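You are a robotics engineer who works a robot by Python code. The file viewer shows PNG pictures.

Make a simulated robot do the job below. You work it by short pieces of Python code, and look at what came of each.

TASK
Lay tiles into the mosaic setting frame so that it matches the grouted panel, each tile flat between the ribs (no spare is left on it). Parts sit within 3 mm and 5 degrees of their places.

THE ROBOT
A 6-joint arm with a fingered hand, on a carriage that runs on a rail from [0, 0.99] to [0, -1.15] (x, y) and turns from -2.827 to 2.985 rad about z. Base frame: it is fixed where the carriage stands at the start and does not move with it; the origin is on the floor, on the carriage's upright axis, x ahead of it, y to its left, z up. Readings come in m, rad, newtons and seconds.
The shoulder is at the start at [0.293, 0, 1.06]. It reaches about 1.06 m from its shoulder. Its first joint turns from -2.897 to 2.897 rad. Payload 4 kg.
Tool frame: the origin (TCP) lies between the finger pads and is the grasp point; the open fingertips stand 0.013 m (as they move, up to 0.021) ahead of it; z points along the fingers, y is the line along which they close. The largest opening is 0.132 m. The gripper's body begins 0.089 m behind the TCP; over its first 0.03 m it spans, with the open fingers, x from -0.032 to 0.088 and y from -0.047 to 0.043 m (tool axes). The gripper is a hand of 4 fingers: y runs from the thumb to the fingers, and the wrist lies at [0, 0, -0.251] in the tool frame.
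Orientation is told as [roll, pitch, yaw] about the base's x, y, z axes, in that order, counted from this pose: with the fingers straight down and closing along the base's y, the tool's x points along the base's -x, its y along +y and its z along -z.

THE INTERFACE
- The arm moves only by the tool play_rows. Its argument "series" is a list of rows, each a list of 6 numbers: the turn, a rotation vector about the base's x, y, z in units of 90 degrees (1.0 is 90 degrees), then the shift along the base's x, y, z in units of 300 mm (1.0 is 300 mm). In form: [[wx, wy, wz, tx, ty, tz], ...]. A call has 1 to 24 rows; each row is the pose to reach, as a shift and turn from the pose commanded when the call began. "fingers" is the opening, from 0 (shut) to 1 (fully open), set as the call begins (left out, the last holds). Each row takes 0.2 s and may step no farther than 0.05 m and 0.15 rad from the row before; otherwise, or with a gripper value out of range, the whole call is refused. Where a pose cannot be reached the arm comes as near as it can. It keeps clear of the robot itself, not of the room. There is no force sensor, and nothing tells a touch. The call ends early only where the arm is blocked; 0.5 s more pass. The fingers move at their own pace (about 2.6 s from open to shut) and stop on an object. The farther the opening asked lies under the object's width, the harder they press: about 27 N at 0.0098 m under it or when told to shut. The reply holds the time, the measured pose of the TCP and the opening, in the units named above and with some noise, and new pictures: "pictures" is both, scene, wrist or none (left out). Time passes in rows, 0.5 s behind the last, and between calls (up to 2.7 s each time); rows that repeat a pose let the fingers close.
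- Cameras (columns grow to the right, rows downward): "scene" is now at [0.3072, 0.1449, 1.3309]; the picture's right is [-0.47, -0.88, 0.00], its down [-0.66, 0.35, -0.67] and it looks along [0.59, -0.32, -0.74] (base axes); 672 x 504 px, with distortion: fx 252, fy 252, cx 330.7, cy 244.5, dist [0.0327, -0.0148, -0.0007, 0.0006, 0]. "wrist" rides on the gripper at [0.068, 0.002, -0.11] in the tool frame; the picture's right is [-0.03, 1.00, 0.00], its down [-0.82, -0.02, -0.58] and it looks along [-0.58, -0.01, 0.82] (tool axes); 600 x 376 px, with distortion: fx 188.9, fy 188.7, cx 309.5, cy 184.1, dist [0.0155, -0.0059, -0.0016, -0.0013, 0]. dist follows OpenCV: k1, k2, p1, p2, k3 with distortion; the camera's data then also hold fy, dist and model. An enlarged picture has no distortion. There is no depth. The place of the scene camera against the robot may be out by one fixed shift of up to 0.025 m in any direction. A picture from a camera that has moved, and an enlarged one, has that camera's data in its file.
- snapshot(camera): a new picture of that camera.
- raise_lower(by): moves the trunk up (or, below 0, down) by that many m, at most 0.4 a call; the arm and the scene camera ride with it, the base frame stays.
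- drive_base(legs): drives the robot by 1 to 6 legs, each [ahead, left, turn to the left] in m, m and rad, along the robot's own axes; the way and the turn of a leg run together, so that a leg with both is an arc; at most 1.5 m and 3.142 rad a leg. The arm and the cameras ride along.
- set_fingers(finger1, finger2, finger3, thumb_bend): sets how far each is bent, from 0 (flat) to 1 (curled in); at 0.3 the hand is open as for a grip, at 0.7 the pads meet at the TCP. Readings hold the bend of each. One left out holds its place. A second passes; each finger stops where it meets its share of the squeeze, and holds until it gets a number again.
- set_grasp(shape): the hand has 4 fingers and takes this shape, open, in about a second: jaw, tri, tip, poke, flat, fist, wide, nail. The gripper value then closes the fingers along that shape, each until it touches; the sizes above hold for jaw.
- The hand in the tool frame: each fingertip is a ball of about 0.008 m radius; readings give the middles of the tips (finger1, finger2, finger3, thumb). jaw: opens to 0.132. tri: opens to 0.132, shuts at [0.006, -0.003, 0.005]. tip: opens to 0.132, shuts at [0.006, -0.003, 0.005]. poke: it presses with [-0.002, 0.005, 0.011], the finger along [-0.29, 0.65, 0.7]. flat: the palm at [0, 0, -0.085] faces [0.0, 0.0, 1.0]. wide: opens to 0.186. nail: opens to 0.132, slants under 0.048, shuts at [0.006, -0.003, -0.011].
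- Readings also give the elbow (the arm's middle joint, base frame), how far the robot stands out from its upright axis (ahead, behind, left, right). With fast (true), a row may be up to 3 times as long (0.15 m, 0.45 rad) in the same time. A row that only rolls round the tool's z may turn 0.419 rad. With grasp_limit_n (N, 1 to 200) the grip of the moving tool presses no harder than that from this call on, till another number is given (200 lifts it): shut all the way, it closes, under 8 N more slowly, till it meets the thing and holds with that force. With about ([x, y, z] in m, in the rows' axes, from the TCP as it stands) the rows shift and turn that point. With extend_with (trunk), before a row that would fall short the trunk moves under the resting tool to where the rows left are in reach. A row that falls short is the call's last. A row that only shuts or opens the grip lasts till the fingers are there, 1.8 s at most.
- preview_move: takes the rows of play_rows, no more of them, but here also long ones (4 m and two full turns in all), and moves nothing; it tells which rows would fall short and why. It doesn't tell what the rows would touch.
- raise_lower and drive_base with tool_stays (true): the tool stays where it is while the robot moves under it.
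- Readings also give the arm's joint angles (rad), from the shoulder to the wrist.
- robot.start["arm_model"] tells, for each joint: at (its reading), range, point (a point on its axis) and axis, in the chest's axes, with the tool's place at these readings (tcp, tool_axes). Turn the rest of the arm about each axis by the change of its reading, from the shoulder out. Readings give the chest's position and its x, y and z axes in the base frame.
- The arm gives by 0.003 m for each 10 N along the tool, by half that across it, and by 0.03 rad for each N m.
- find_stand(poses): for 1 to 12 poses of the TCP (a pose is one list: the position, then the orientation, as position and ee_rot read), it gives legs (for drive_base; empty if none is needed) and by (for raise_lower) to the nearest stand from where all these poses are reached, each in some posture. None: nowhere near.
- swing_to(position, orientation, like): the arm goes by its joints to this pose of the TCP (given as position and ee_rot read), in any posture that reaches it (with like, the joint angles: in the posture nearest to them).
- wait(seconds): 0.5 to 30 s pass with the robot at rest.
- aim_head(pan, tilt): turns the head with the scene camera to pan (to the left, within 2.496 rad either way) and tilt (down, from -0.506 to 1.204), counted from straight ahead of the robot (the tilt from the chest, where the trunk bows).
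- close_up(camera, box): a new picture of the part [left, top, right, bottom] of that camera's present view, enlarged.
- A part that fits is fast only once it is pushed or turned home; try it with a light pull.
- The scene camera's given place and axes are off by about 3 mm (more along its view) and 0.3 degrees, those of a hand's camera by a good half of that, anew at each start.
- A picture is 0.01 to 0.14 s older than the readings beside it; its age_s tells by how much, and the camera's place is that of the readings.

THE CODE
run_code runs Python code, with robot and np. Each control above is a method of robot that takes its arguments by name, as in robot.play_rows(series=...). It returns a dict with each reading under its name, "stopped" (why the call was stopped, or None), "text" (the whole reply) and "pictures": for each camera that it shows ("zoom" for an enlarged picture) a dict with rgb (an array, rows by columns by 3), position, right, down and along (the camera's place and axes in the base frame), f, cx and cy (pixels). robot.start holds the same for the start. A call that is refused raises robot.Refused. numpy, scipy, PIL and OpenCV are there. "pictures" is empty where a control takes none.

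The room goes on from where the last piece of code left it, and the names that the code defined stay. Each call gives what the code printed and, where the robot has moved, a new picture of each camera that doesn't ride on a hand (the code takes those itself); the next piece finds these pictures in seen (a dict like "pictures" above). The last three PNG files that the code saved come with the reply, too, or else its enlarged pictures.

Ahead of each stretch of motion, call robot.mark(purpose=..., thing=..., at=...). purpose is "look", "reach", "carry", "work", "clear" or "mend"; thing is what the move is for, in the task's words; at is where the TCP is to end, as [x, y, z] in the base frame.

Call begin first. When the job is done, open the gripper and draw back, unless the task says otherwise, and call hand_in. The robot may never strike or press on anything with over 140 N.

Request:
begin()

```text
The code runs in /workdir/runs/start0.
t: 0.0
position: [0.4352, -0.3425, 1.132]
ee_rot: [0.0, -0.002, -0.002]
opening: 0.1317
shape: jaw
bend: [0.3, 0.3, 0.3, 0.3]
fingertips: [[0.0176, 0.0744, 0.0048], [-0.0174, 0.073, 0.0045], [-0.0183, -0.0736, 0.0051], [0.0185, -0.074, 0.005]]
joint angles: [1.173, -0.079, 0.0, 2.026, 0.0, 1.192, -2.744]
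elbow: [0.2959, -0.0077, 1.4849]
trunk travel left (down, up): [-0.375, 0.253]
robot x, y, heading: [-0.0014, -0.0023, -0.001]
stands out: [0.49, 0.3, 1.22, 1.38]
chest position: [0.2921, -0.0002, 1.0593]
chest axes: [[1.0, 0.0, 0.0], [0.0, 1.0, 0.0], [0.0, 0.0, 1.0]]
head pan, tilt: [-0.492, 0.838]
at 0 s; pictures: scene
```

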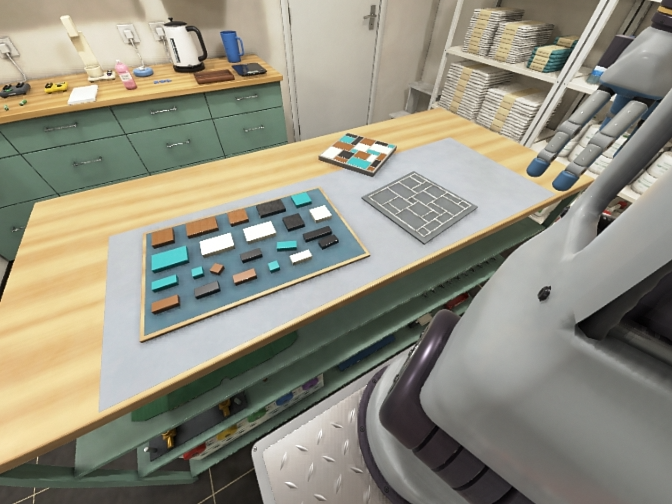

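```python
import json
from PIL import Image
print({k:(v if k not in('pictures',) else list(v)) for k,v in robot.start.items() if k!='text'})
p=robot.start['pictures']['scene']
print({k:v for k,v in p.items() if k!='rgb'})
def save(p,name):
    Image.fromarray(np.asarray(p['rgb']).astype(np.uint8)).save(name)
r=robot.close_up(camera='scene',box=[305,120,410,185]); zp=r['pictures']['zoom']; save(zp,'panel.png'); print({k:v for k,v in zp.items() if k!='rgb'}, zp['rgb'].shape)
r=robot.close_up(camera='scene',box=[355,160,485,255]); zf=r['pictures']['zoom']; save(zf,'frame.png')
r=robot.close_up(camera='scene',box=[130,170,380,350]); zt=r['pictures']['zoom']; save(zt,'tray.png')
```

```text
{'stopped': None, 't': 0.0, 'position': [0.4352, -0.3425, 1.132], 'ee_rot': [0.0, -0.002, -0.002], 'opening': 0.1317, 'shape': 'jaw', 'bend': [0.3, 0.3, 0.3, 0.3], 'fingertips': [[0.0176, 0.0744, 0.0048], [-0.0174, 0.073, 0.0045], [-0.0183, -0.0736, 0.0051], [0.0185, -0.074, 0.005]], 'joint angles': [1.173, -0.079, 0.0, 2.026, 0.0, 1.192, -2.744], 'elbow': [0.2959, -0.0077, 1.4849], 'trunk travel left (down, up)': [-0.375, 0.253], 'robot x, y, heading': [-0.0014, -0.0023, -0.001], 'stands out': [0.49, 0.3, 1.22, 1.38], 'chest position': [0.2921, -0.0002, 1.0593], 'chest axes': [[1.0, 0.0, 0.0], [0.0, 1.0, 0.0], [0.0, 0.0, 1.0]], 'head pan, tilt': [-0.492, 0.838], 'pictures': ['scene', 'wrist'], 'arm_model': {'at': [1.17373, -0.07767, 0.0, 2.02703, 0.0, 1.19223, -2.74453], 'range': [[-2.86234, 2.86234], [-1.46608, 2.05949], [0.0, 0.0], [0.03491, 2.56563], [-2.86234, 2.86234], [-2.00713, 2.00713], [-3.00197, 3.00197]], 'point': [[0.0, 0.0, -0.1625], [0.0, 0.0, 0.0], [-0.0038, 0.0091, 0.1268], [0.0027, -0.0065, 0.4258], [0.0517, -0.1232, 0.4186], [0.1436, -0.3423, 0.3241], [0.1436, -0.3423,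 0.2541]], 'axis': [[0.0, 0.0, -1.0], [0.9222, 0.3867, 0.0], [0.0, 0.0, 0.0], [0.9222, 0.3867, 0.0], [0.3594, -0.8569, -0.3695], [0.9222, 0.3868, 0.0], [0.0, -0.0001, -1.0]], 'slides': [False, False, False, False, False, False, False], 'tcp': [0.1436, -0.3423, 0.0728], 'tool_axes': [[-1.0, 0.0, 0.0], [0.0, 1.0, -0.0001], [0.0, -0.0001, -1.0]]}}
{'position': array([0.3072, 0.1449, 1.3309]), 'right': array([-0.4719, -0.8817,  0.    ]), 'down': array([-0.6552,  0.3506, -0.6692]), 'along': array([ 0.59  , -0.3158, -0.7431]), 'f': 252.0, 'cx': 330.7, 'cy': 244.5, 'fy': 252.0, 'dist': array([ 0.0327, -0.0148, -0.0007,  0.0006,  0.    ]), 'model': 'radial', 'age_s': 0.09}
{'position': array([0.3072, 0.1449, 1.3309]), 'right': array([-0.4719, -0.8817,  0.    ]), 'down': array([-0.6552,  0.3506, -0.6692]), 'along': array([ 0.59  , -0.3158, -0.7431]), 'f': 1620.2, 'cx': 164.9, 'cy': 839.7, 'age_s': 0.09} (506, 672, 3)
at 0 s; pictures: panel.png, frame.png, tray.png
```

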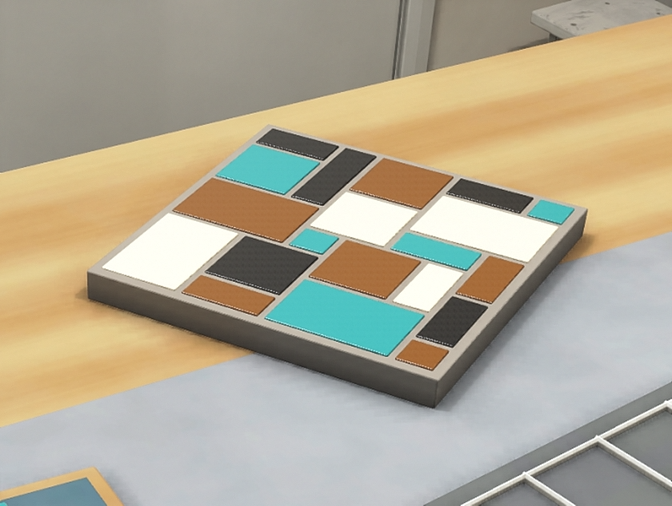

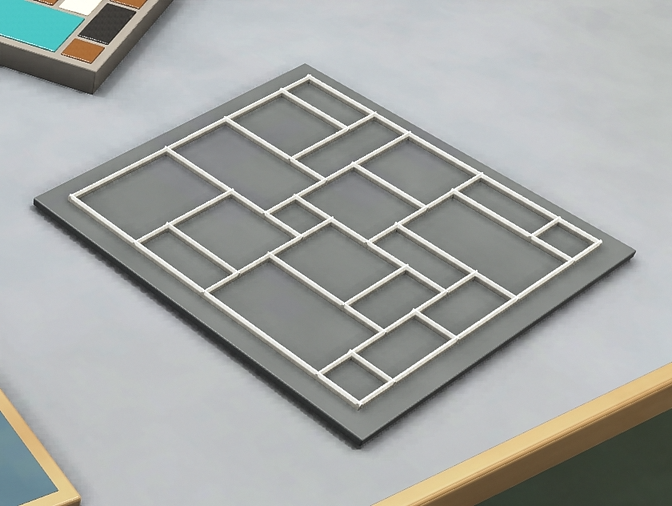

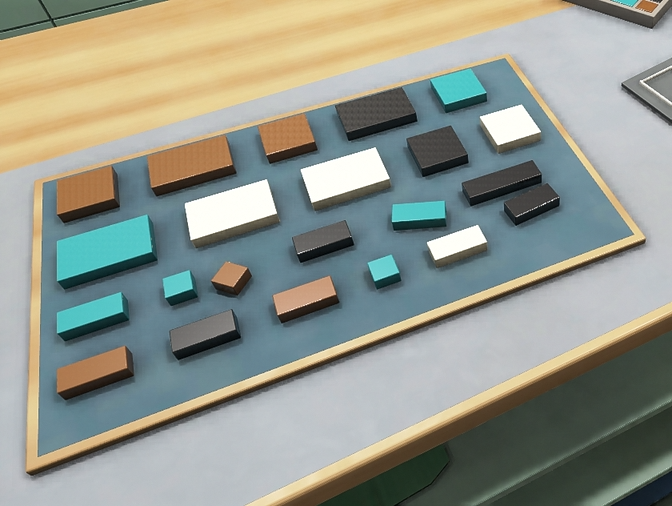

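```python
pw=robot.start['pictures']['wrist']
print({k:v for k,v in pw.items() if k!='rgb'})
Image.fromarray(pw['rgb']).resize((1200,752),Image.LANCZOS).save('w.png')
r=robot.close_up(camera='scene',box=[135,205,255,330]); zt1=r['pictures']['zoom']; save(zt1,'tray1.png')
r=robot.close_up(camera='scene',box=[235,180,365,290]); zt2=r['pictures']['zoom']; save(zt2,'tray2.png')
print(r.keys())
```

```text
{'position': array([ 0.3686, -0.3409,  1.2418]), 'right': array([ 2.470e-02,  9.997e-01, -4.000e-04]), 'down': array([ 0.8166, -0.02  ,  0.5769]), 'along': array([ 0.5767, -0.0146, -0.8168]), 'f': 188.9, 'cx': 309.5, 'cy': 184.1, 'fy': 188.7, 'dist': array([ 0.0155, -0.0059, -0.0016, -0.0013,  0.    ]), 'model': 'radial', 'age_s': 0.102}
dict_keys(['stopped', 'text', '4.61 times; it has an f, cx and cy of its own', 'pictures'])
at 0 s; pictures: w.png, tray1.png, tray2.png
```

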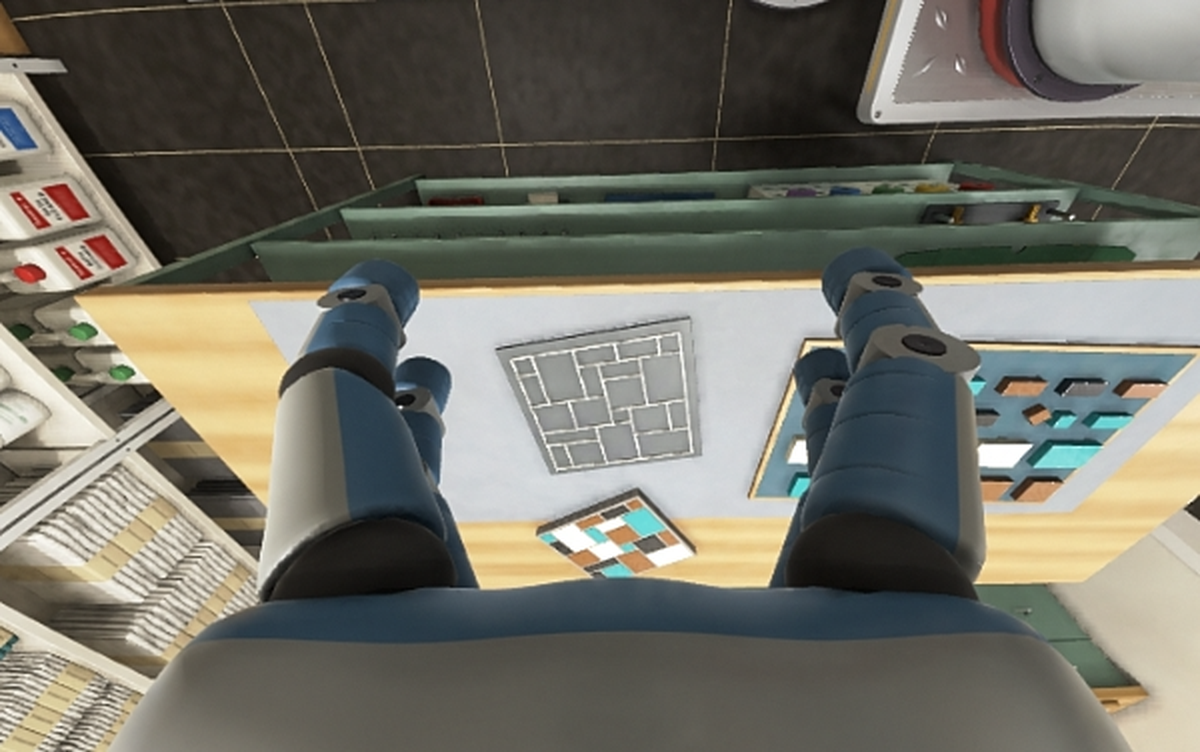

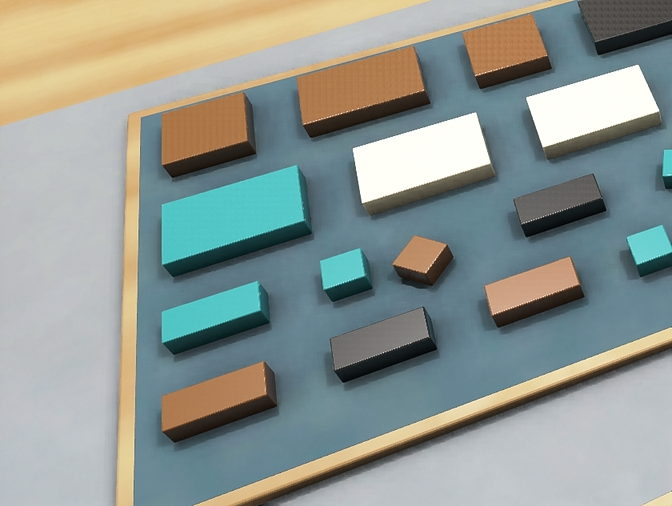

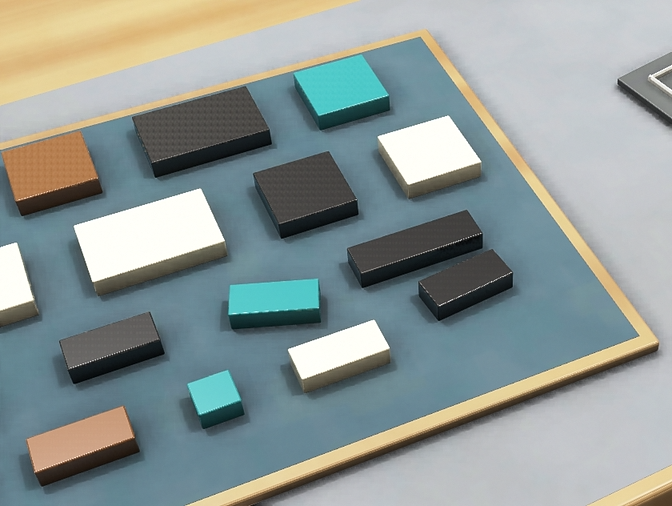

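```python
r=robot.close_up(camera='wrist',box=[235,148,365,248]); zw=r['pictures']['zoom']; save(zw,'wframe.png'); print({k:v for k,v in zw.items() if k!='rgb'}, zw['rgb'].shape)
r=robot.close_up(camera='wrist',box=[475,160,600,265]); zw2=r['pictures']['zoom']; save(zw2,'wtray.png'); print({k:v for k,v in zw2.items() if k!='rgb'}, zw2['rgb'].shape)
r=robot.close_up(camera='wrist',box=[255,230,365,300]); zw3=r['pictures']['zoom']; save(zw3,'wpanel.png')
```

```text
{'position': array([ 0.3686, -0.3409,  1.2418]), 'right': array([ 2.470e-02,  9.997e-01, -4.000e-04]), 'down': array([ 0.8166, -0.02  ,  0.5769]), 'along': array([ 0.5767, -0.0146, -0.8168]), 'f': 711.2, 'cx': 335.2, 'cy': 135.6, 'age_s': 0.102} (377, 600, 3)
{'position': array([ 0.3686, -0.3409,  1.2418]), 'right': array([ 2.470e-02,  9.997e-01, -4.000e-04]), 'down': array([ 0.8166, -0.02  ,  0.5769]), 'along': array([ 0.5767, -0.0146, -0.8168]), 'f': 671.3, 'cx': -512.7, 'cy': 84.3, 'age_s': 0.102} (377, 600, 3)
at 0 s; pictures: wframe.png, wtray.png, wpanel.png
```

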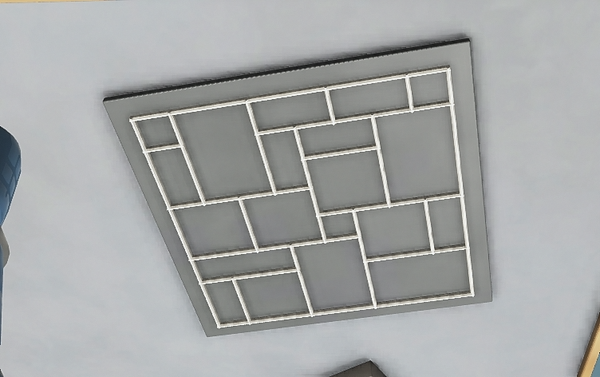

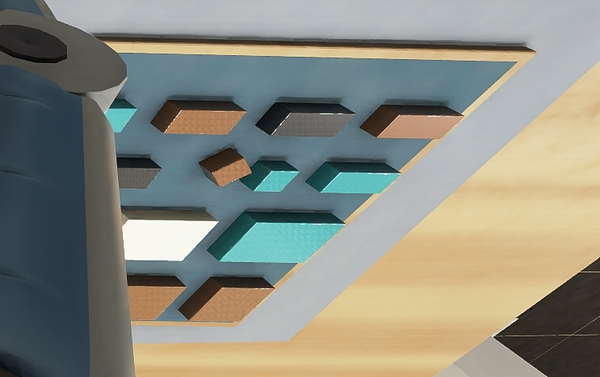

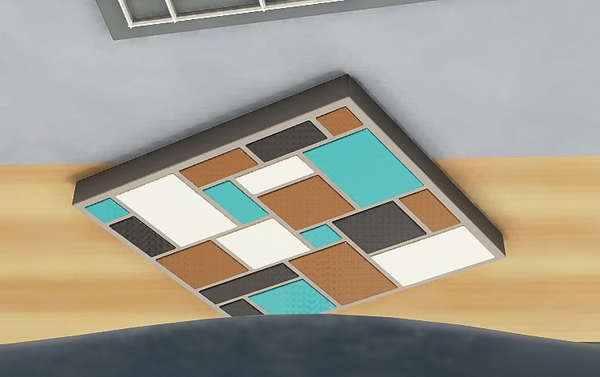

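```python
import cv2
from scipy.spatial.transform import Rotation as Rot
from scipy.optimize import least_squares
def camR(p): return np.array([p['right'],p['down'],p['along']],float)
def ray(p,uv):
    uv=np.asarray(uv,float)
    if 'dist' in p and p['dist'] is not None:
        K=np.array([[p['f'],0,p['cx']],[0,p.get('fy',p['f']),p['cy']],[0,0,1.]])
        xy=cv2.undistortPoints(uv.reshape(-1,1,2),K,np.asarray(p['dist'],float)).reshape(2)
    else:
        xy=np.array([(uv[0]-p['cx'])/p['f'],(uv[1]-p['cy'])/p['f']])
    d=camR(p).T@np.array([xy[0],xy[1],1.]); return np.asarray(p['position'],float),d/np.linalg.norm(d)
def proj(p,X):
    X=np.asarray(X,float); sh=X.shape[:-1]
    c=(X.reshape(-1,3)-p['position'])@camR(p).T
    x=c[:,0]/c[:,2]; y=c[:,1]/c[:,2]
    if 'dist' in p and p['dist'] is not None:
        k1,k2,p1,p2,k3=p['dist']; r2=x*x+y*y; rad=1+k1*r2+k2*r2**2+k3*r2**3
        x,y=x*rad+2*p1*x*y+p2*(r2+2*x*x), y*rad+p1*(r2+2*y*y)+2*p2*x*y
    return np.stack([p['f']*x+p['cx'],p.get('fy',p['f'])*y+p['cy']],-1).reshape(*sh,2)
def onz(p,uv,z):
    o,d=ray(p,uv); return o+d*(z-o[2])/d[2]
def tri(obs):
    A=np.zeros((3,3));b=np.zeros(3);rs=[]
    for p,uv in obs:
        o,d=ray(p,uv);M=np.eye(3)-np.outer(d,d);A+=M;b+=M@o;rs.append((o,M))
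    X=np.linalg.solve(A,b); return X,[np.linalg.norm(M@(X-o)) for o,M in rs]
pairs=[((360,403),(449,68)),((601,241),(131,119)),((308,76),(218,327)),((70,198),(473,295)),((360,443),(470,41)),((635,252),(104,100)),((305,64),(207,336)),((34,199),(492,301))]
for a,b in pairs:
    X,e=tri([(zf,a),(zw,b)]); print(X.round(4),np.round(e,4))
X,e=tri([(zt,(27,471)),(zw2,(536,52))]);print(X.round(4),np.round(e,4))
X,e=tri([(zp,(437,381)),(zw3,(348,97))]);print(X.round(4),np.round(e,4))
X,e=tri([(zp,(435,406)),(zw3,(347,73))]);print(X.round(4),np.round(e,4))
```

```text
[ 0.5884 -0.2769  0.8637] [0.0014 0.0014]
[ 0.6195 -0.4776  0.8656] [0.0012 0.0012]
[ 0.8256 -0.4473  0.8625] [0.0017 0.0017]
[ 0.7936 -0.2441  0.8615] [0.0014 0.0014]
[ 0.5726 -0.2645  0.8574] [0.0006 0.0006]
[ 0.6077 -0.4938  0.8604] [0.0009 0.0009]
[ 0.8406 -0.4586  0.8594] [0.0019 0.0019]
[ 0.8052 -0.2276  0.8583] [0.0019 0.0019]
[0.6356 0.3715 0.8543] [0.0024 0.0024]
[ 0.8854 -0.3236  0.8684] [0.0021 0.0021]
[ 0.8837 -0.3237  0.8537] [0.0029 0.0029]
at 0 s; pictures: none, as the robot has not moved
```

```python
def rect(p,z,xr,yr,s=0.00025):
    # top view: rows = -x (far at top), cols = -y (left at left)
    xs=np.arange(xr[1],xr[0],-s); ys=np.arange(yr[1],yr[0],-s)
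    Y,X=np.meshgrid(ys,xs); P=np.stack([X,Y,np.full_like(X,z)],-1)
    uv=proj(p,P).astype(np.float32)
    return cv2.remap(np.ascontiguousarray(p['rgb']),uv[...,0],uv[...,1],cv2.INTER_CUBIC)
def gridon(im,xr,yr,s,step=0.02):
    im=im.copy()
    for x in np.arange(np.ceil(xr[0]/step)*step,xr[1],step):
        r=int(round((xr[1]-x)/s)); cv2.line(im,(0,r),(8,r),(255,0,0),1); cv2.putText(im,'%.2f'%x,(10,r+4),0,0.35,(255,0,0),1)
    for y in np.arange(np.ceil(yr[0]/step)*step,yr[1],step):
        c=int(round((yr[1]-y)/s)); cv2.line(im,(c,0),(c,8),(255,0,0),1); cv2.putText(im,'%.2f'%y,(c-14,20),0,0.35,(255,0,0),1)
    return im
def sv(im,n): Image.fromarray(im).save(n)
s=0.0003
xr,yr=(0.56,0.86),(-0.51,-0.21)
sv(gridon(rect(zf,0.863,xr,yr,s),xr,yr,s),'a.png')
xr,yr=(0.86,1.16),(-0.53,-0.20)
sv(gridon(rect(zp,0.869,xr,yr,s),xr,yr,s),'b.png')
s=0.0005
xr,yr=(0.58,0.95),(-0.17,0.42)
sv(gridon(rect(zt,0.868,xr,yr,s),xr,yr,s),'c.png')
```

```text
at 0 s; pictures: a.png, b.png, c.png
```

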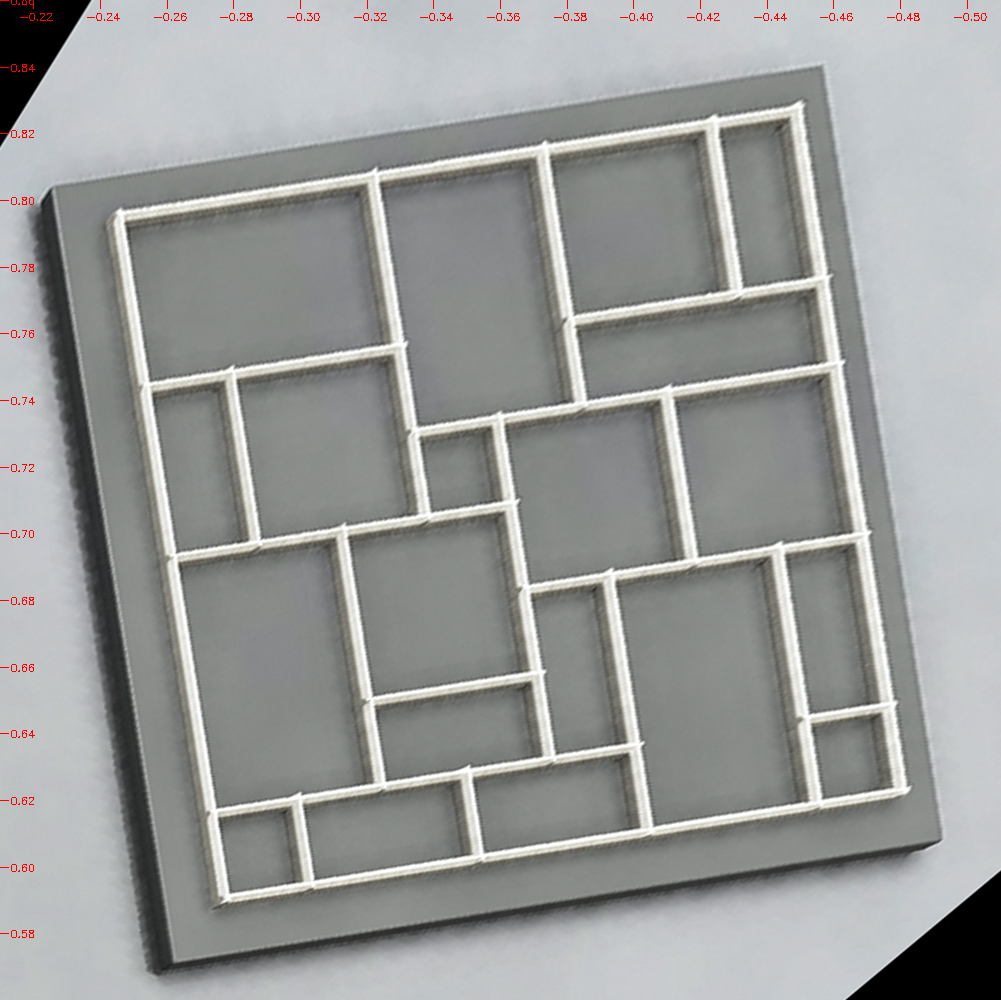

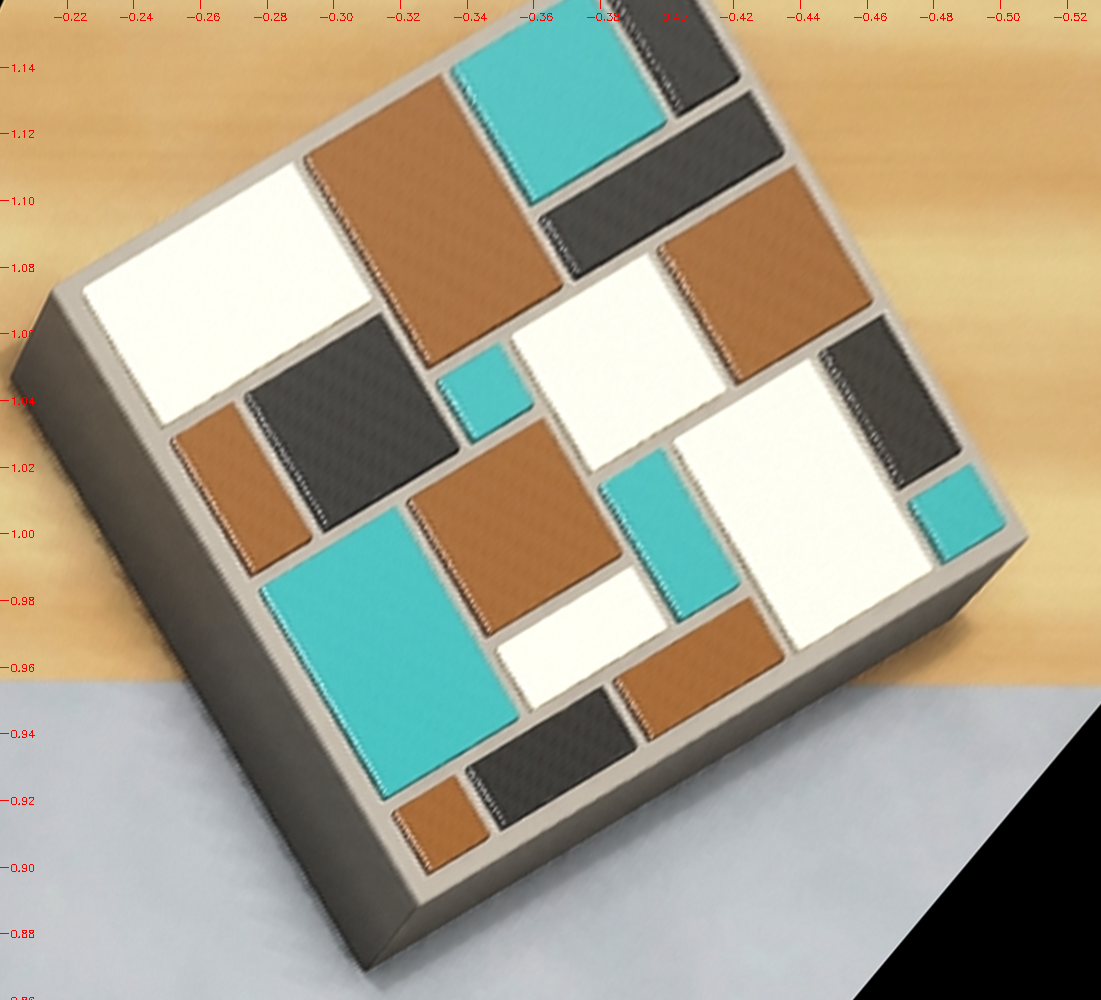

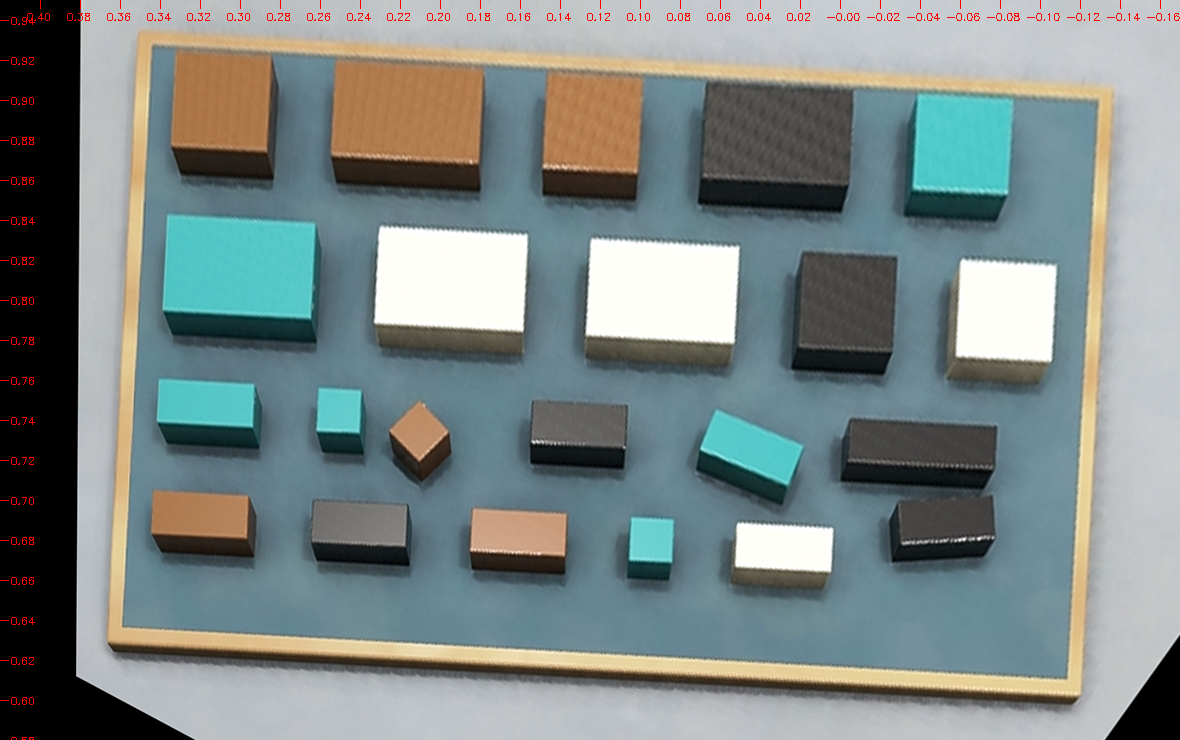

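```python
def zoom(cam,box):
    return robot.close_up(camera=cam,box=[int(round(b)) for b in box])['pictures']['zoom']
def up(p,k=2): 
    im=p['rgb'] if isinstance(p,dict) else p
    return cv2.resize(im,None,fx=k,fy=k,interpolation=cv2.INTER_CUBIC)
z1=zoom('scene',[395,205,451,247]); sv(up(z1),'a.png'); print(z1['f'])
z2=zoom('scene',[585,95,665,195]) if False else zoom('scene',[520,85,660,195]); sv(up(z2),'b.png')
z3=zoom('wrist',[140,115,250,235]); sv(up(z3),'c.png')
```

```text
3042.6
at 0 s; pictures: a.png, b.png, c.png
```

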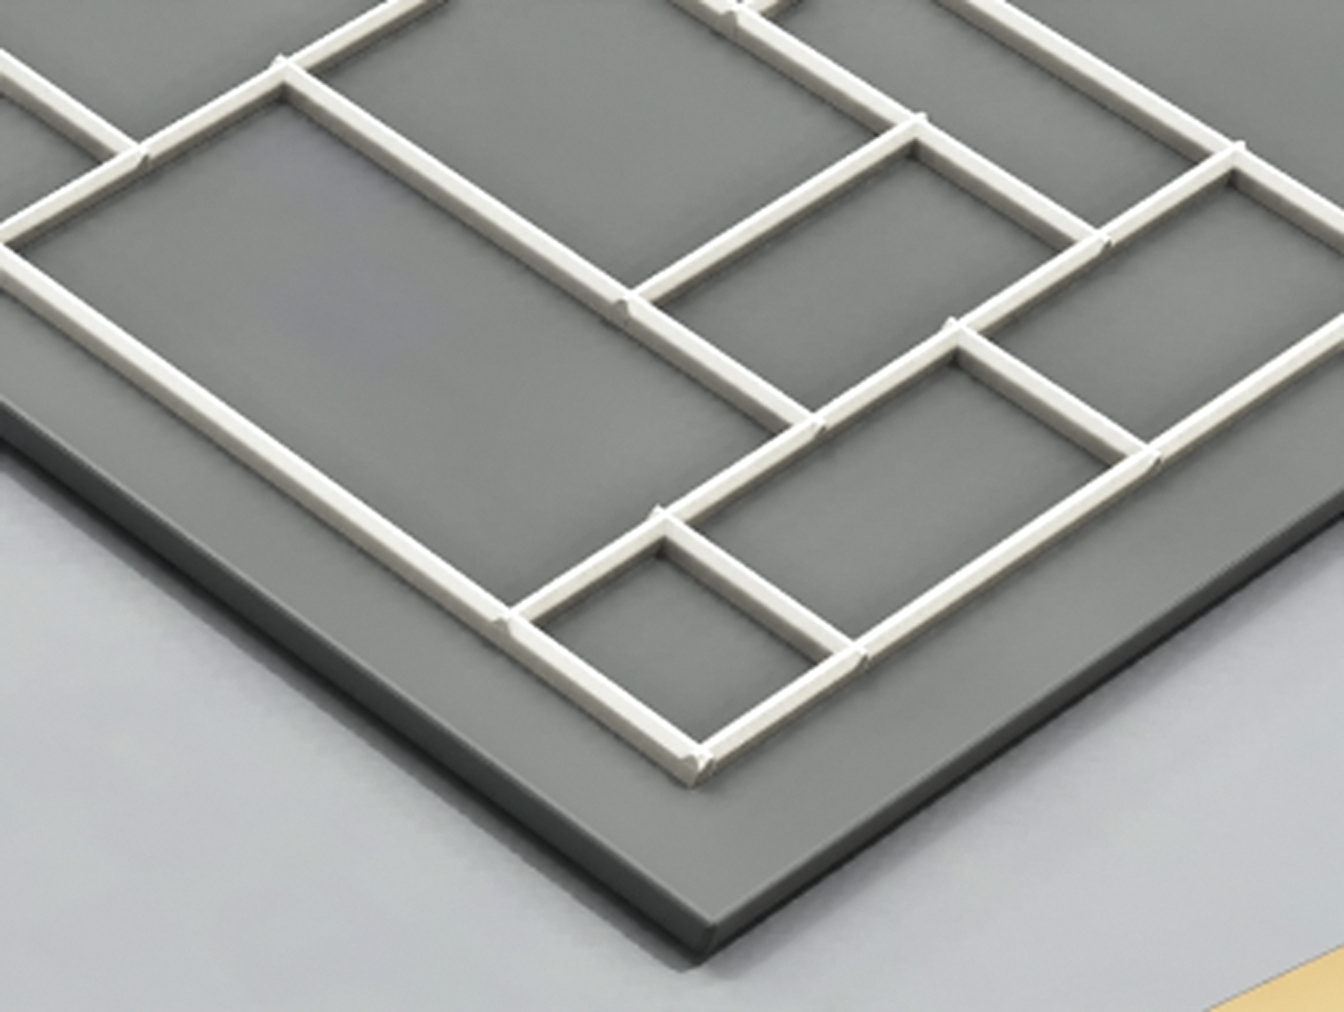

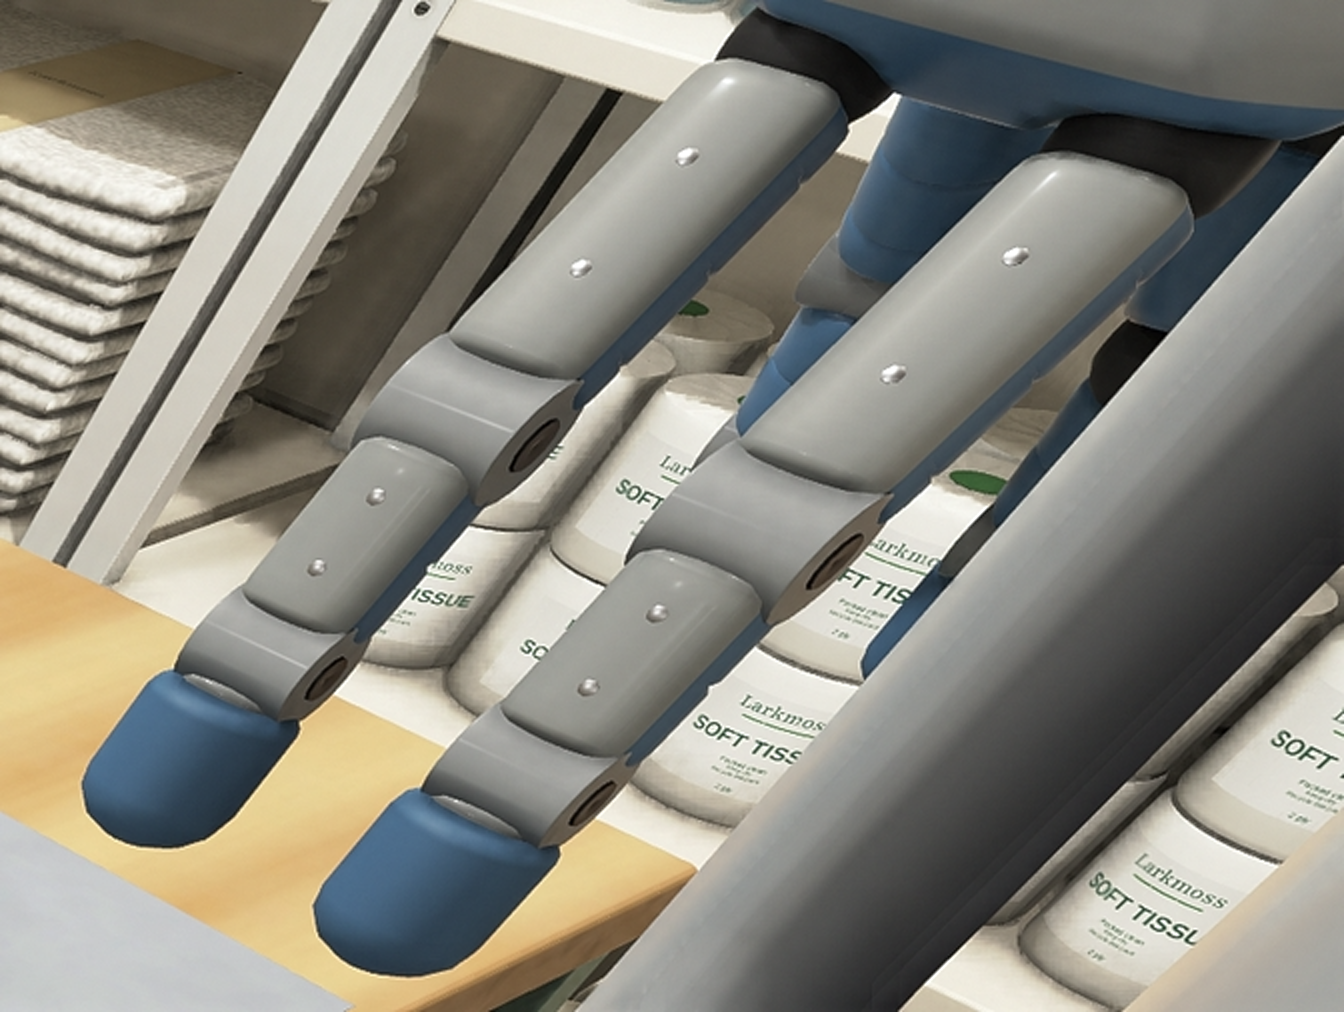

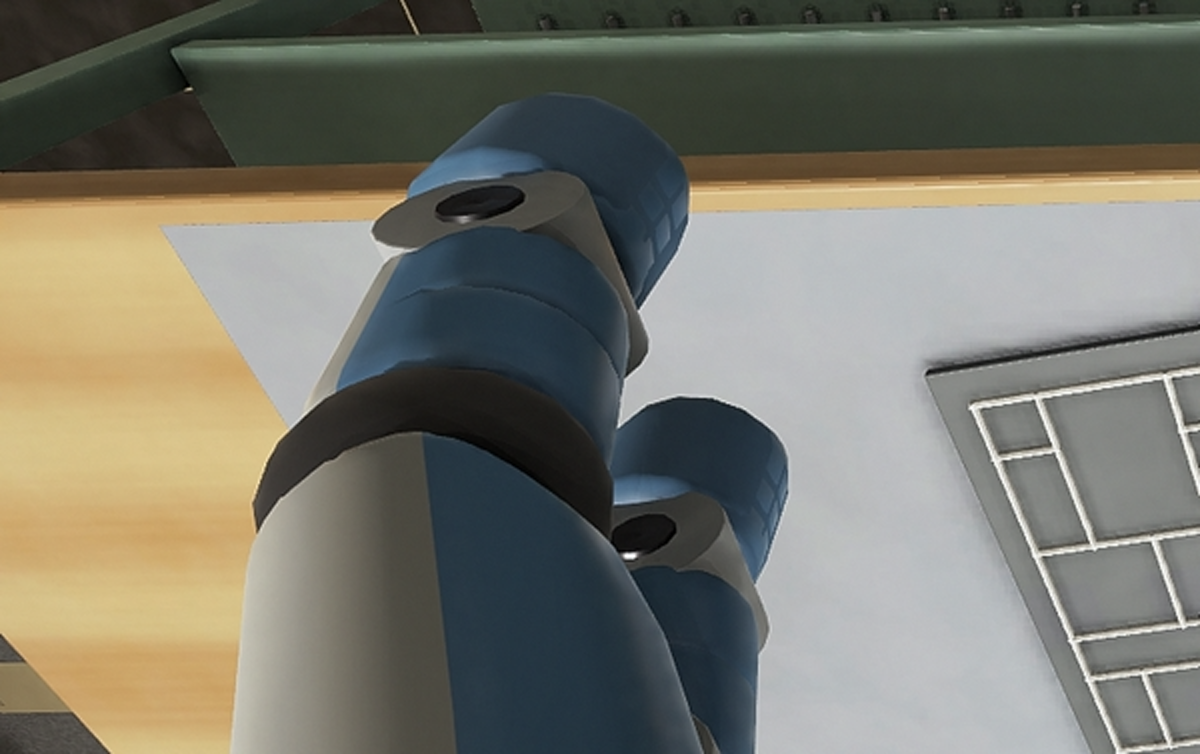

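```python
from scipy.ndimage import map_coordinates, gaussian_filter1d, gaussian_filter
def R2(a): return np.array([[np.cos(a),-np.sin(a)],[np.sin(a),np.cos(a)]])
def Rz(a): return Rot.from_euler('z',a).as_matrix()
def boxpts(c,R,Lx,Ly,t):
    # c: centre of the top face
    q=np.array([[1,1],[-1,1],[-1,-1],[1,-1]])*[Lx/2,Ly/2]
    top=np.c_[q,np.zeros(4)]; bot=np.c_[q,-t*np.ones(4)]
    return np.vstack([top,bot])@R.T+c
def boxedges(V,cam,bottom=True):
    E=[(i,(i+1)%4) for i in range(4)]
    cen=V.mean(0); vis=[]
    for i in range(4):
        j=(i+1)%4; m=(V[i]+V[j]+V[i+4]+V[j+4])/4; n=m-cen; n/=np.linalg.norm(n)
        d=cam-m; d/=np.linalg.norm(d); vis.append(n@d>0.15)
    if bottom:
        for i in range(4):
            if vis[i]: E.append((i+4,(i+1)%4+4))
    return E
def findedge(img,uv,n,Rr,sig=1.0,prior=0.6):
    ts=np.arange(-Rr,Rr+0.01,0.5)
    P=uv[:,None,:]+ts[None,:,None]*n[:,None,:]
    prof=np.stack([map_coordinates(img[...,c],[P[...,1],P[...,0]],order=1,mode='nearest') for c in range(3)],-1)
    g=np.linalg.norm(gaussian_filter1d(prof,sig*2,axis=1,order=1,mode='nearest'),axis=-1)*2
    w=g*np.exp(-0.5*(ts/(Rr*prior))**2)[None]
    k=np.clip(w.argmax(1),1,len(ts)-2); i=np.arange(len(k))
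    for _ in range(4):
        k=np.clip(k+(g[i,k+1]>g[i,k]).astype(int)-(g[i,k-1]>g[i,k]).astype(int),1,len(ts)-2)
    a,b,c=g[i,k-1],g[i,k],g[i,k+1]
    off=np.clip(0.5*(a-c)/np.minimum(a-2*b+c,-1e-6),-1,1)
    return ts[k]+off*0.5,b
def fimg(p):
    if '_f' not in p: p['_f']=gaussian_filter(np.asarray(p['rgb'],float),(0.7,0.7,0))
    return p['_f']
def measure_segs(p,segs,Rr,N=20,lo=0.12,mask=None,ming=2.0):
    out=[];H,W=p['rgb'].shape[:2]
    for k,(A,B) in enumerate(segs):
        s=np.linspace(lo,1-lo,N); X=A+s[:,None]*(B-A); uv=proj(p,X)
        d=proj(p,B)-proj(p,A); d/=np.linalg.norm(d); n=np.tile([-d[1],d[0]],(N,1))
        t,g=findedge(fimg(p),uv,n,Rr)
        ok=(uv[:,0]>Rr)&(uv[:,0]<W-Rr)&(uv[:,1]>Rr)&(uv[:,1]<H-Rr)&(g>ming)
        if mask is not None: ok&=mask(X,uv)
        out.append((s[ok],(uv+t[:,None]*n)[ok],n[ok]))
    return out
def resid_segs(p,segs,meas):
    return np.concatenate([((proj(p,A+s[:,None]*(B-A))-q)*n).sum(1) for (A,B),(s,q,n) in zip(segs,meas) if len(s)]+[np.zeros(0)])
def draw(p,segs,meas=None,k=2,im=None):
    im=up(p,k) if im is None else im
    f=lambda q: tuple(np.round(((np.asarray(q)+0.5)*k-0.5)*16).astype(int))
    for A,B in segs: cv2.line(im,f(proj(p,A)),f(proj(p,B)),(255,0,0),1,cv2.LINE_AA,4)
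    if meas:
        for s,q,n in meas:
            for a in q: cv2.circle(im,f(a),24,(0,255,0),-1,cv2.LINE_AA,4)
    return im
def zoom_at(cam,base,X,w):
    uv=proj(base,X); H,W=base['rgb'].shape[:2]; h=w*H/W
    l=np.clip(uv[0]-w/2,0,W-w); t=np.clip(uv[1]-h/2,0,H-h)
    return zoom(cam,[l,t,l+w,t+h])
# tiles: name, colour, nx, ny, pixel of top centre in the top view, yaw
raw=[('Br22a',2,2,223,100,-2),('Br23',2,3,408,111,-2),('Br22b',2,2,592,121,-2),('K23',2,3,777,132,-2),('T22',2,2,961,142,-2),
('T23',2,3,239,266,-2),('W23a',2,3,451,277,-2),('W23b',2,3,663,289,-2),('K22',2,2,847,301,-2),('W22',2,2,1006,310,-2),
('T12a',1,2,206,403,-2),('T11a',1,1,339,410,-2),('Br11',1,1,419,430,45),('K12a',1,2,579,424,-2),('T12b',1,2,755,448,-24),('K13',1,3,922,443,-2),
('Br12a',1,2,200,514,-2),('K12b',1,2,360,523,-2),('Br12b',1,2,519,532,-2),('T11b',1,1,652,539,-2),('W12',1,2,785,545,-2),('K12c',1,2,946,520,3)]
P0=robot.start['pictures']['scene']
tiles={}; ZT=0.868
zs={}
for nm,nx,ny,u,v,a in raw:
    c=np.array([0.95-v*0.0005,0.42-u*0.0005,ZT]); z=zoom_at('scene',P0,c,90); zs[nm]=z
    x=np.array([c[0],c[1],np.radians(a),nx*0.026-0.004,ny*0.026-0.004,0.012])
    for Rr in (8,5,3):
        V=boxpts(np.r_[x[:2],ZT],Rz(x[2]),*x[3:]); E=boxedges(V,z['position'])
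        def sg(x):
            V=boxpts(np.r_[x[:2],ZT],Rz(x[2]),*x[3:]); return [(V[i],V[j]) for i,j in E]
        m=measure_segs(z,sg(x),Rr)
        sol=least_squares(lambda x:resid_segs(z,sg(x),m),x,loss='soft_l1',f_scale=0.4,x_scale=[1e-3,1e-3,1e-2,1e-3,1e-3,1e-3]); x=sol.x
    tiles[nm]=dict(nx=nx,ny=ny,c=np.r_[x[:2],ZT],a=x[2],dims=x[3:])
    print(nm,x[:2].round(4),np.degrees(x[2]).round(1),(x[3:]*1000).round(1),np.std(sol.fun).round(2))
    if nm in('T23','Br11'): sv(draw(z,sg(x),m),nm+'.png')
```

```text
Br22a [0.9006 0.3093] -3.1 [50.2 48.2 12.1] 0.28
Br23 [0.8952 0.2164] -3.2 [50.3 74.3 12. ] 0.2
Br22b [0.8896 0.1236] -3.0 [50.3 47.9 12. ] 0.16
K23 [0.8841 0.0308] -3.0 [50.2 73.3 11.9] 0.51
T22 [ 0.8787 -0.0614] -3.0 [50.3 47.8 11.9] 0.2
T23 [0.8166 0.3003] -3.2 [47.9 74.6 12.2] 0.57
W23a [0.8103 0.1945] -3.1 [48.3 74.4 11. ] 0.2
W23b [0.8044 0.0889] -3.1 [48.2 74.1 11. ] 0.16
K22 [ 0.7988 -0.0039] -3.1 [48.  47.4 11.8] 0.31
W22 [ 0.7944 -0.0827] -3.1 [48.2 47.9 10.9] 0.25
T12a [0.7486 0.3171] -3.1 [21.5 48.2 12.2] 0.45
T11a [0.7448 0.2504] -3.1 [21.4 21.8 12.3] 0.7
Br11 [0.7345 0.2106] 44.6 [21.5 21.4 12.2] 0.34
K12a [0.7381 0.1302] -3.0 [21.4 47.4 12.3] 0.21
T12b [0.726  0.0442] -22.2 [21.5 47.7 12.3] 0.28
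K13 [ 0.728 -0.041] -3.0 [21.7 73.9 11.7] 0.65
Br12a [0.693  0.3201] -3.1 [21.3 47.9 12.6] 0.48
K12b [0.6887 0.2404] -3.0 [21.5 46.7 12.6] 0.68
Br12b [0.684  0.1607] -3.0 [21.1 47.  12.5] 0.17
T11b [0.6801 0.0944] -2.8 [21.4 21.4 12.2] 0.19
W12 [0.6763 0.0281] -3.0 [21.9 47.9 10.8] 0.17
K12c [ 0.6901 -0.0532] 3.7 [21.8 47.5 11.9] 0.36
at 0 s; pictures: T23.png, Br11.png
```

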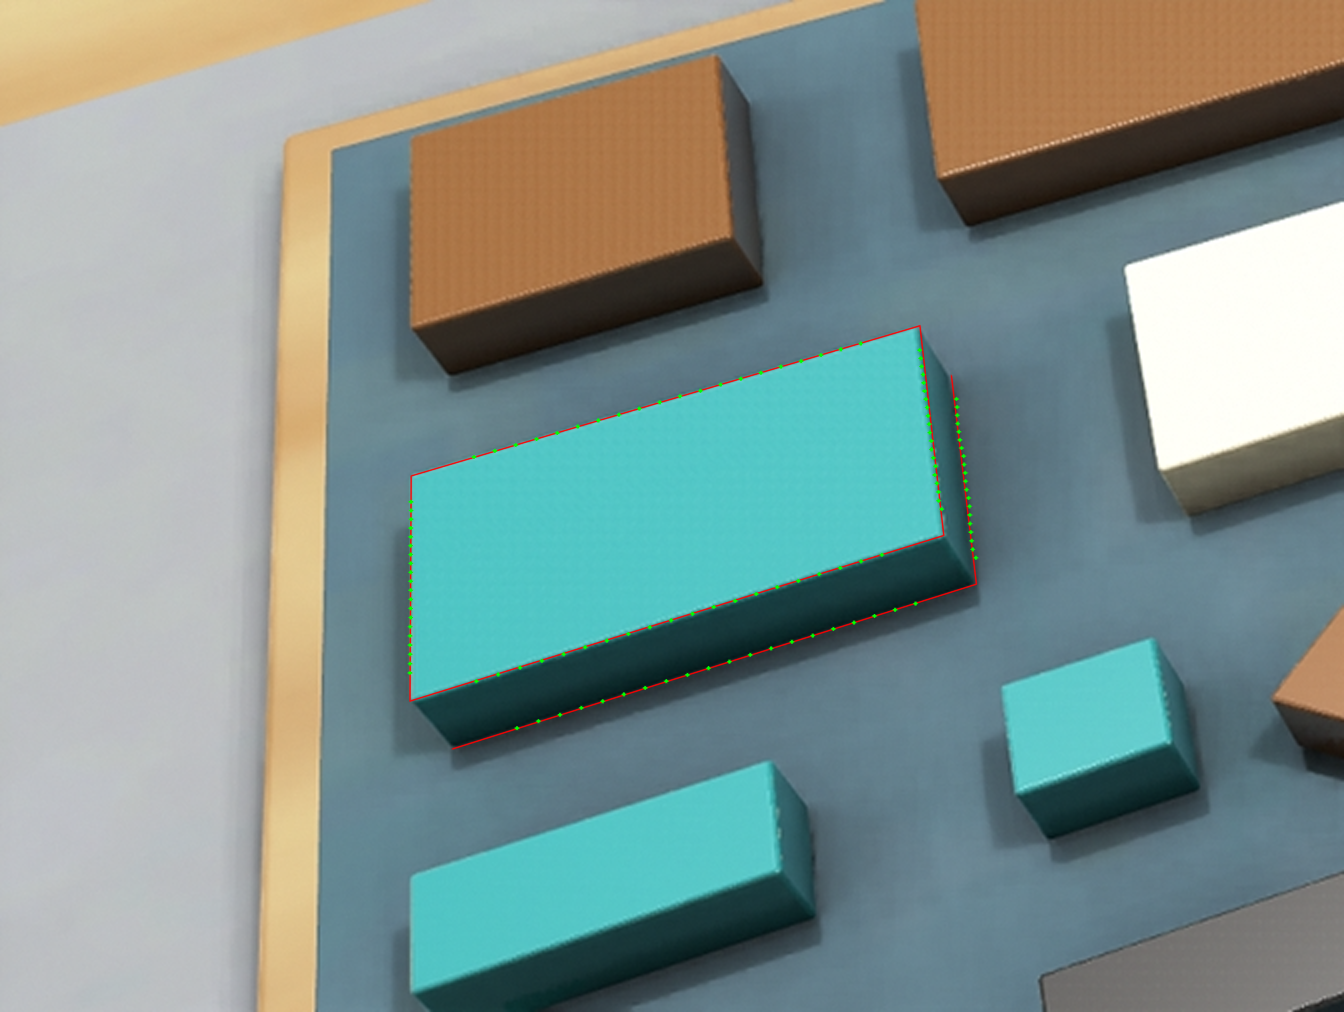

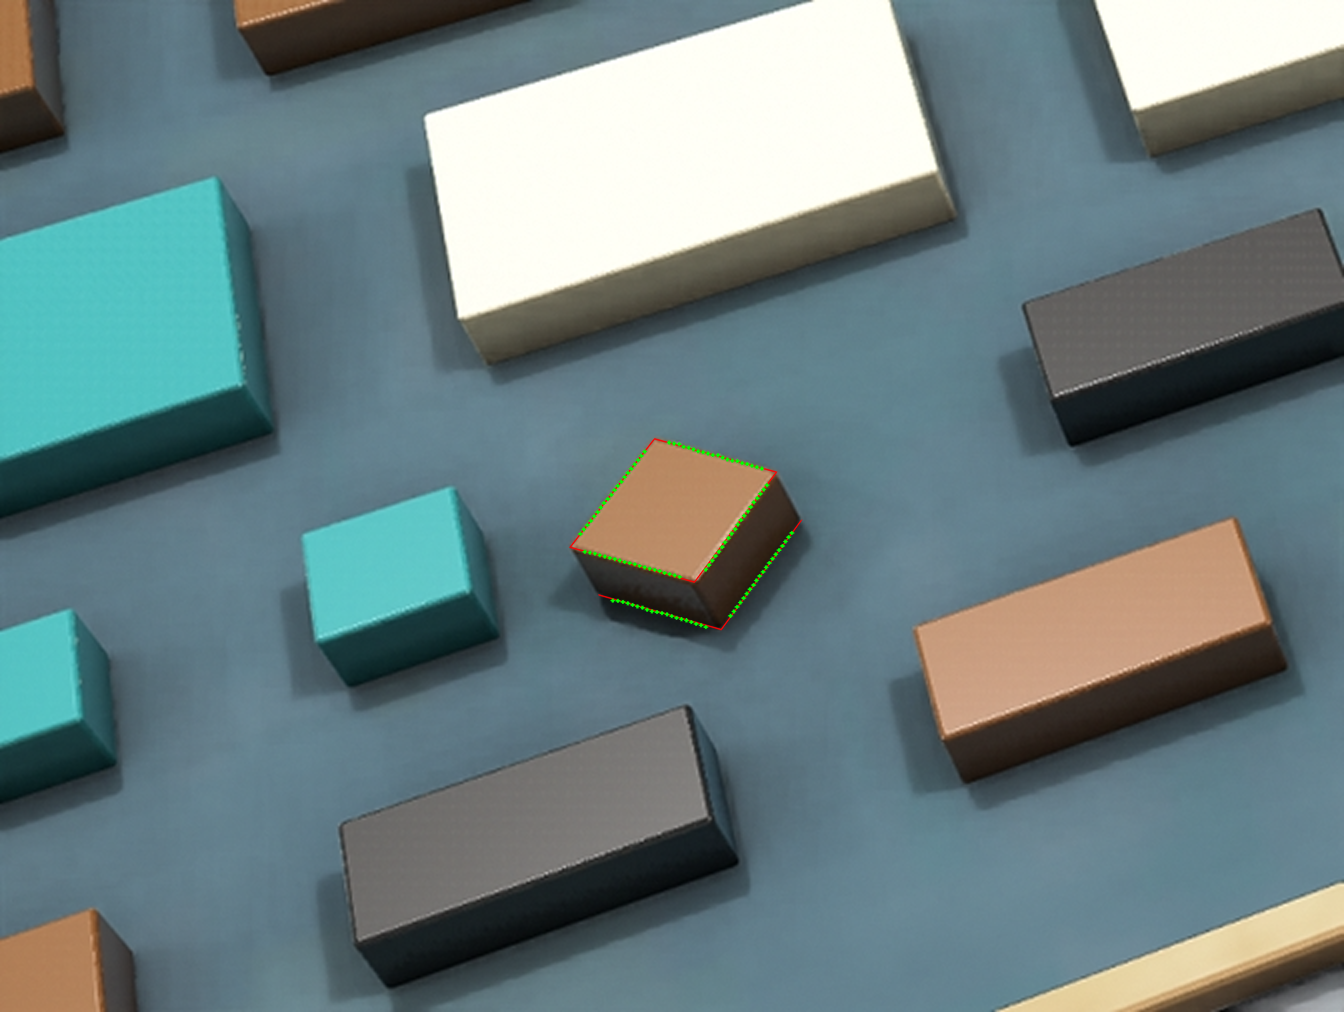

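```python
R0=np.diag([-1.,1,-1])
def toolR(rot): return Rot.from_euler('xyz',rot).as_matrix()@R0
for i in range(4):
    r=robot.snapshot(camera='wrist'); p=r['pictures']['wrist']; print(list(r.keys()),p['position'],p['right'],p['along'])
print(r['text'])
tcp=np.array([0.4357,-0.3425,1.1321])
tips=np.array([[0.018,0.074,0.005],[-0.018,0.074,0.005],[-0.018,-0.074,0.005],[0.018,-0.074,0.005]])@R0.T+tcp
def drawball(p,C,r,im,k=2,col=(255,0,0)):
    d=C-p['position']; L=np.linalg.norm(d); d=d/L; a=np.cross(d,[0.3,0.5,0.1]); a/=np.linalg.norm(a); b=np.cross(d,a)
    th=np.linspace(0,2*np.pi,60); rr=r*np.sqrt(1-(r/L)**2)
    X=C-d*r*r/L+rr*(np.cos(th)[:,None]*a+np.sin(th)[:,None]*b)
    uv=(proj(p,X)+0.5)*k-0.5
    cv2.polylines(im,[np.round(uv*16).astype(np.int32)],True,col,1,cv2.LINE_AA,4); return im
im=up(z2)
for C in tips: drawball(z2,C,0.008,im)
sv(im,'a.png')
im=up(z3)
for C in tips: drawball(z3,C,0.008,im)
sv(im,'b.png')
z4=zoom('wrist',[370,115,480,235]); im=up(z4)
for C in tips: drawball(z4,C,0.008,im)
sv(im,'c.png')
```

```text
['stopped', 'text', 'taken', 'pictures'] [ 0.3686 -0.3409  1.2418] [ 2.470e-02  9.997e-01 -4.000e-04] [ 0.5767 -0.0146 -0.8168]
['stopped', 'text', 'taken', 'pictures'] [ 0.3686 -0.3409  1.2418] [ 2.470e-02  9.997e-01 -4.000e-04] [ 0.5767 -0.0146 -0.8168]
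['stopped', 'text', 'taken', 'pictures'] [ 0.3686 -0.3409  1.2418] [ 2.470e-02  9.997e-01 -4.000e-04] [ 0.5767 -0.0146 -0.8168]
['stopped', 'text', 'taken', 'pictures'] [ 0.3686 -0.3409  1.2418] [ 2.470e-02  9.997e-01 -4.000e-04] [ 0.5767 -0.0146 -0.8168]
taken
at 0 s; pictures: a.png, b.png, c.png
```

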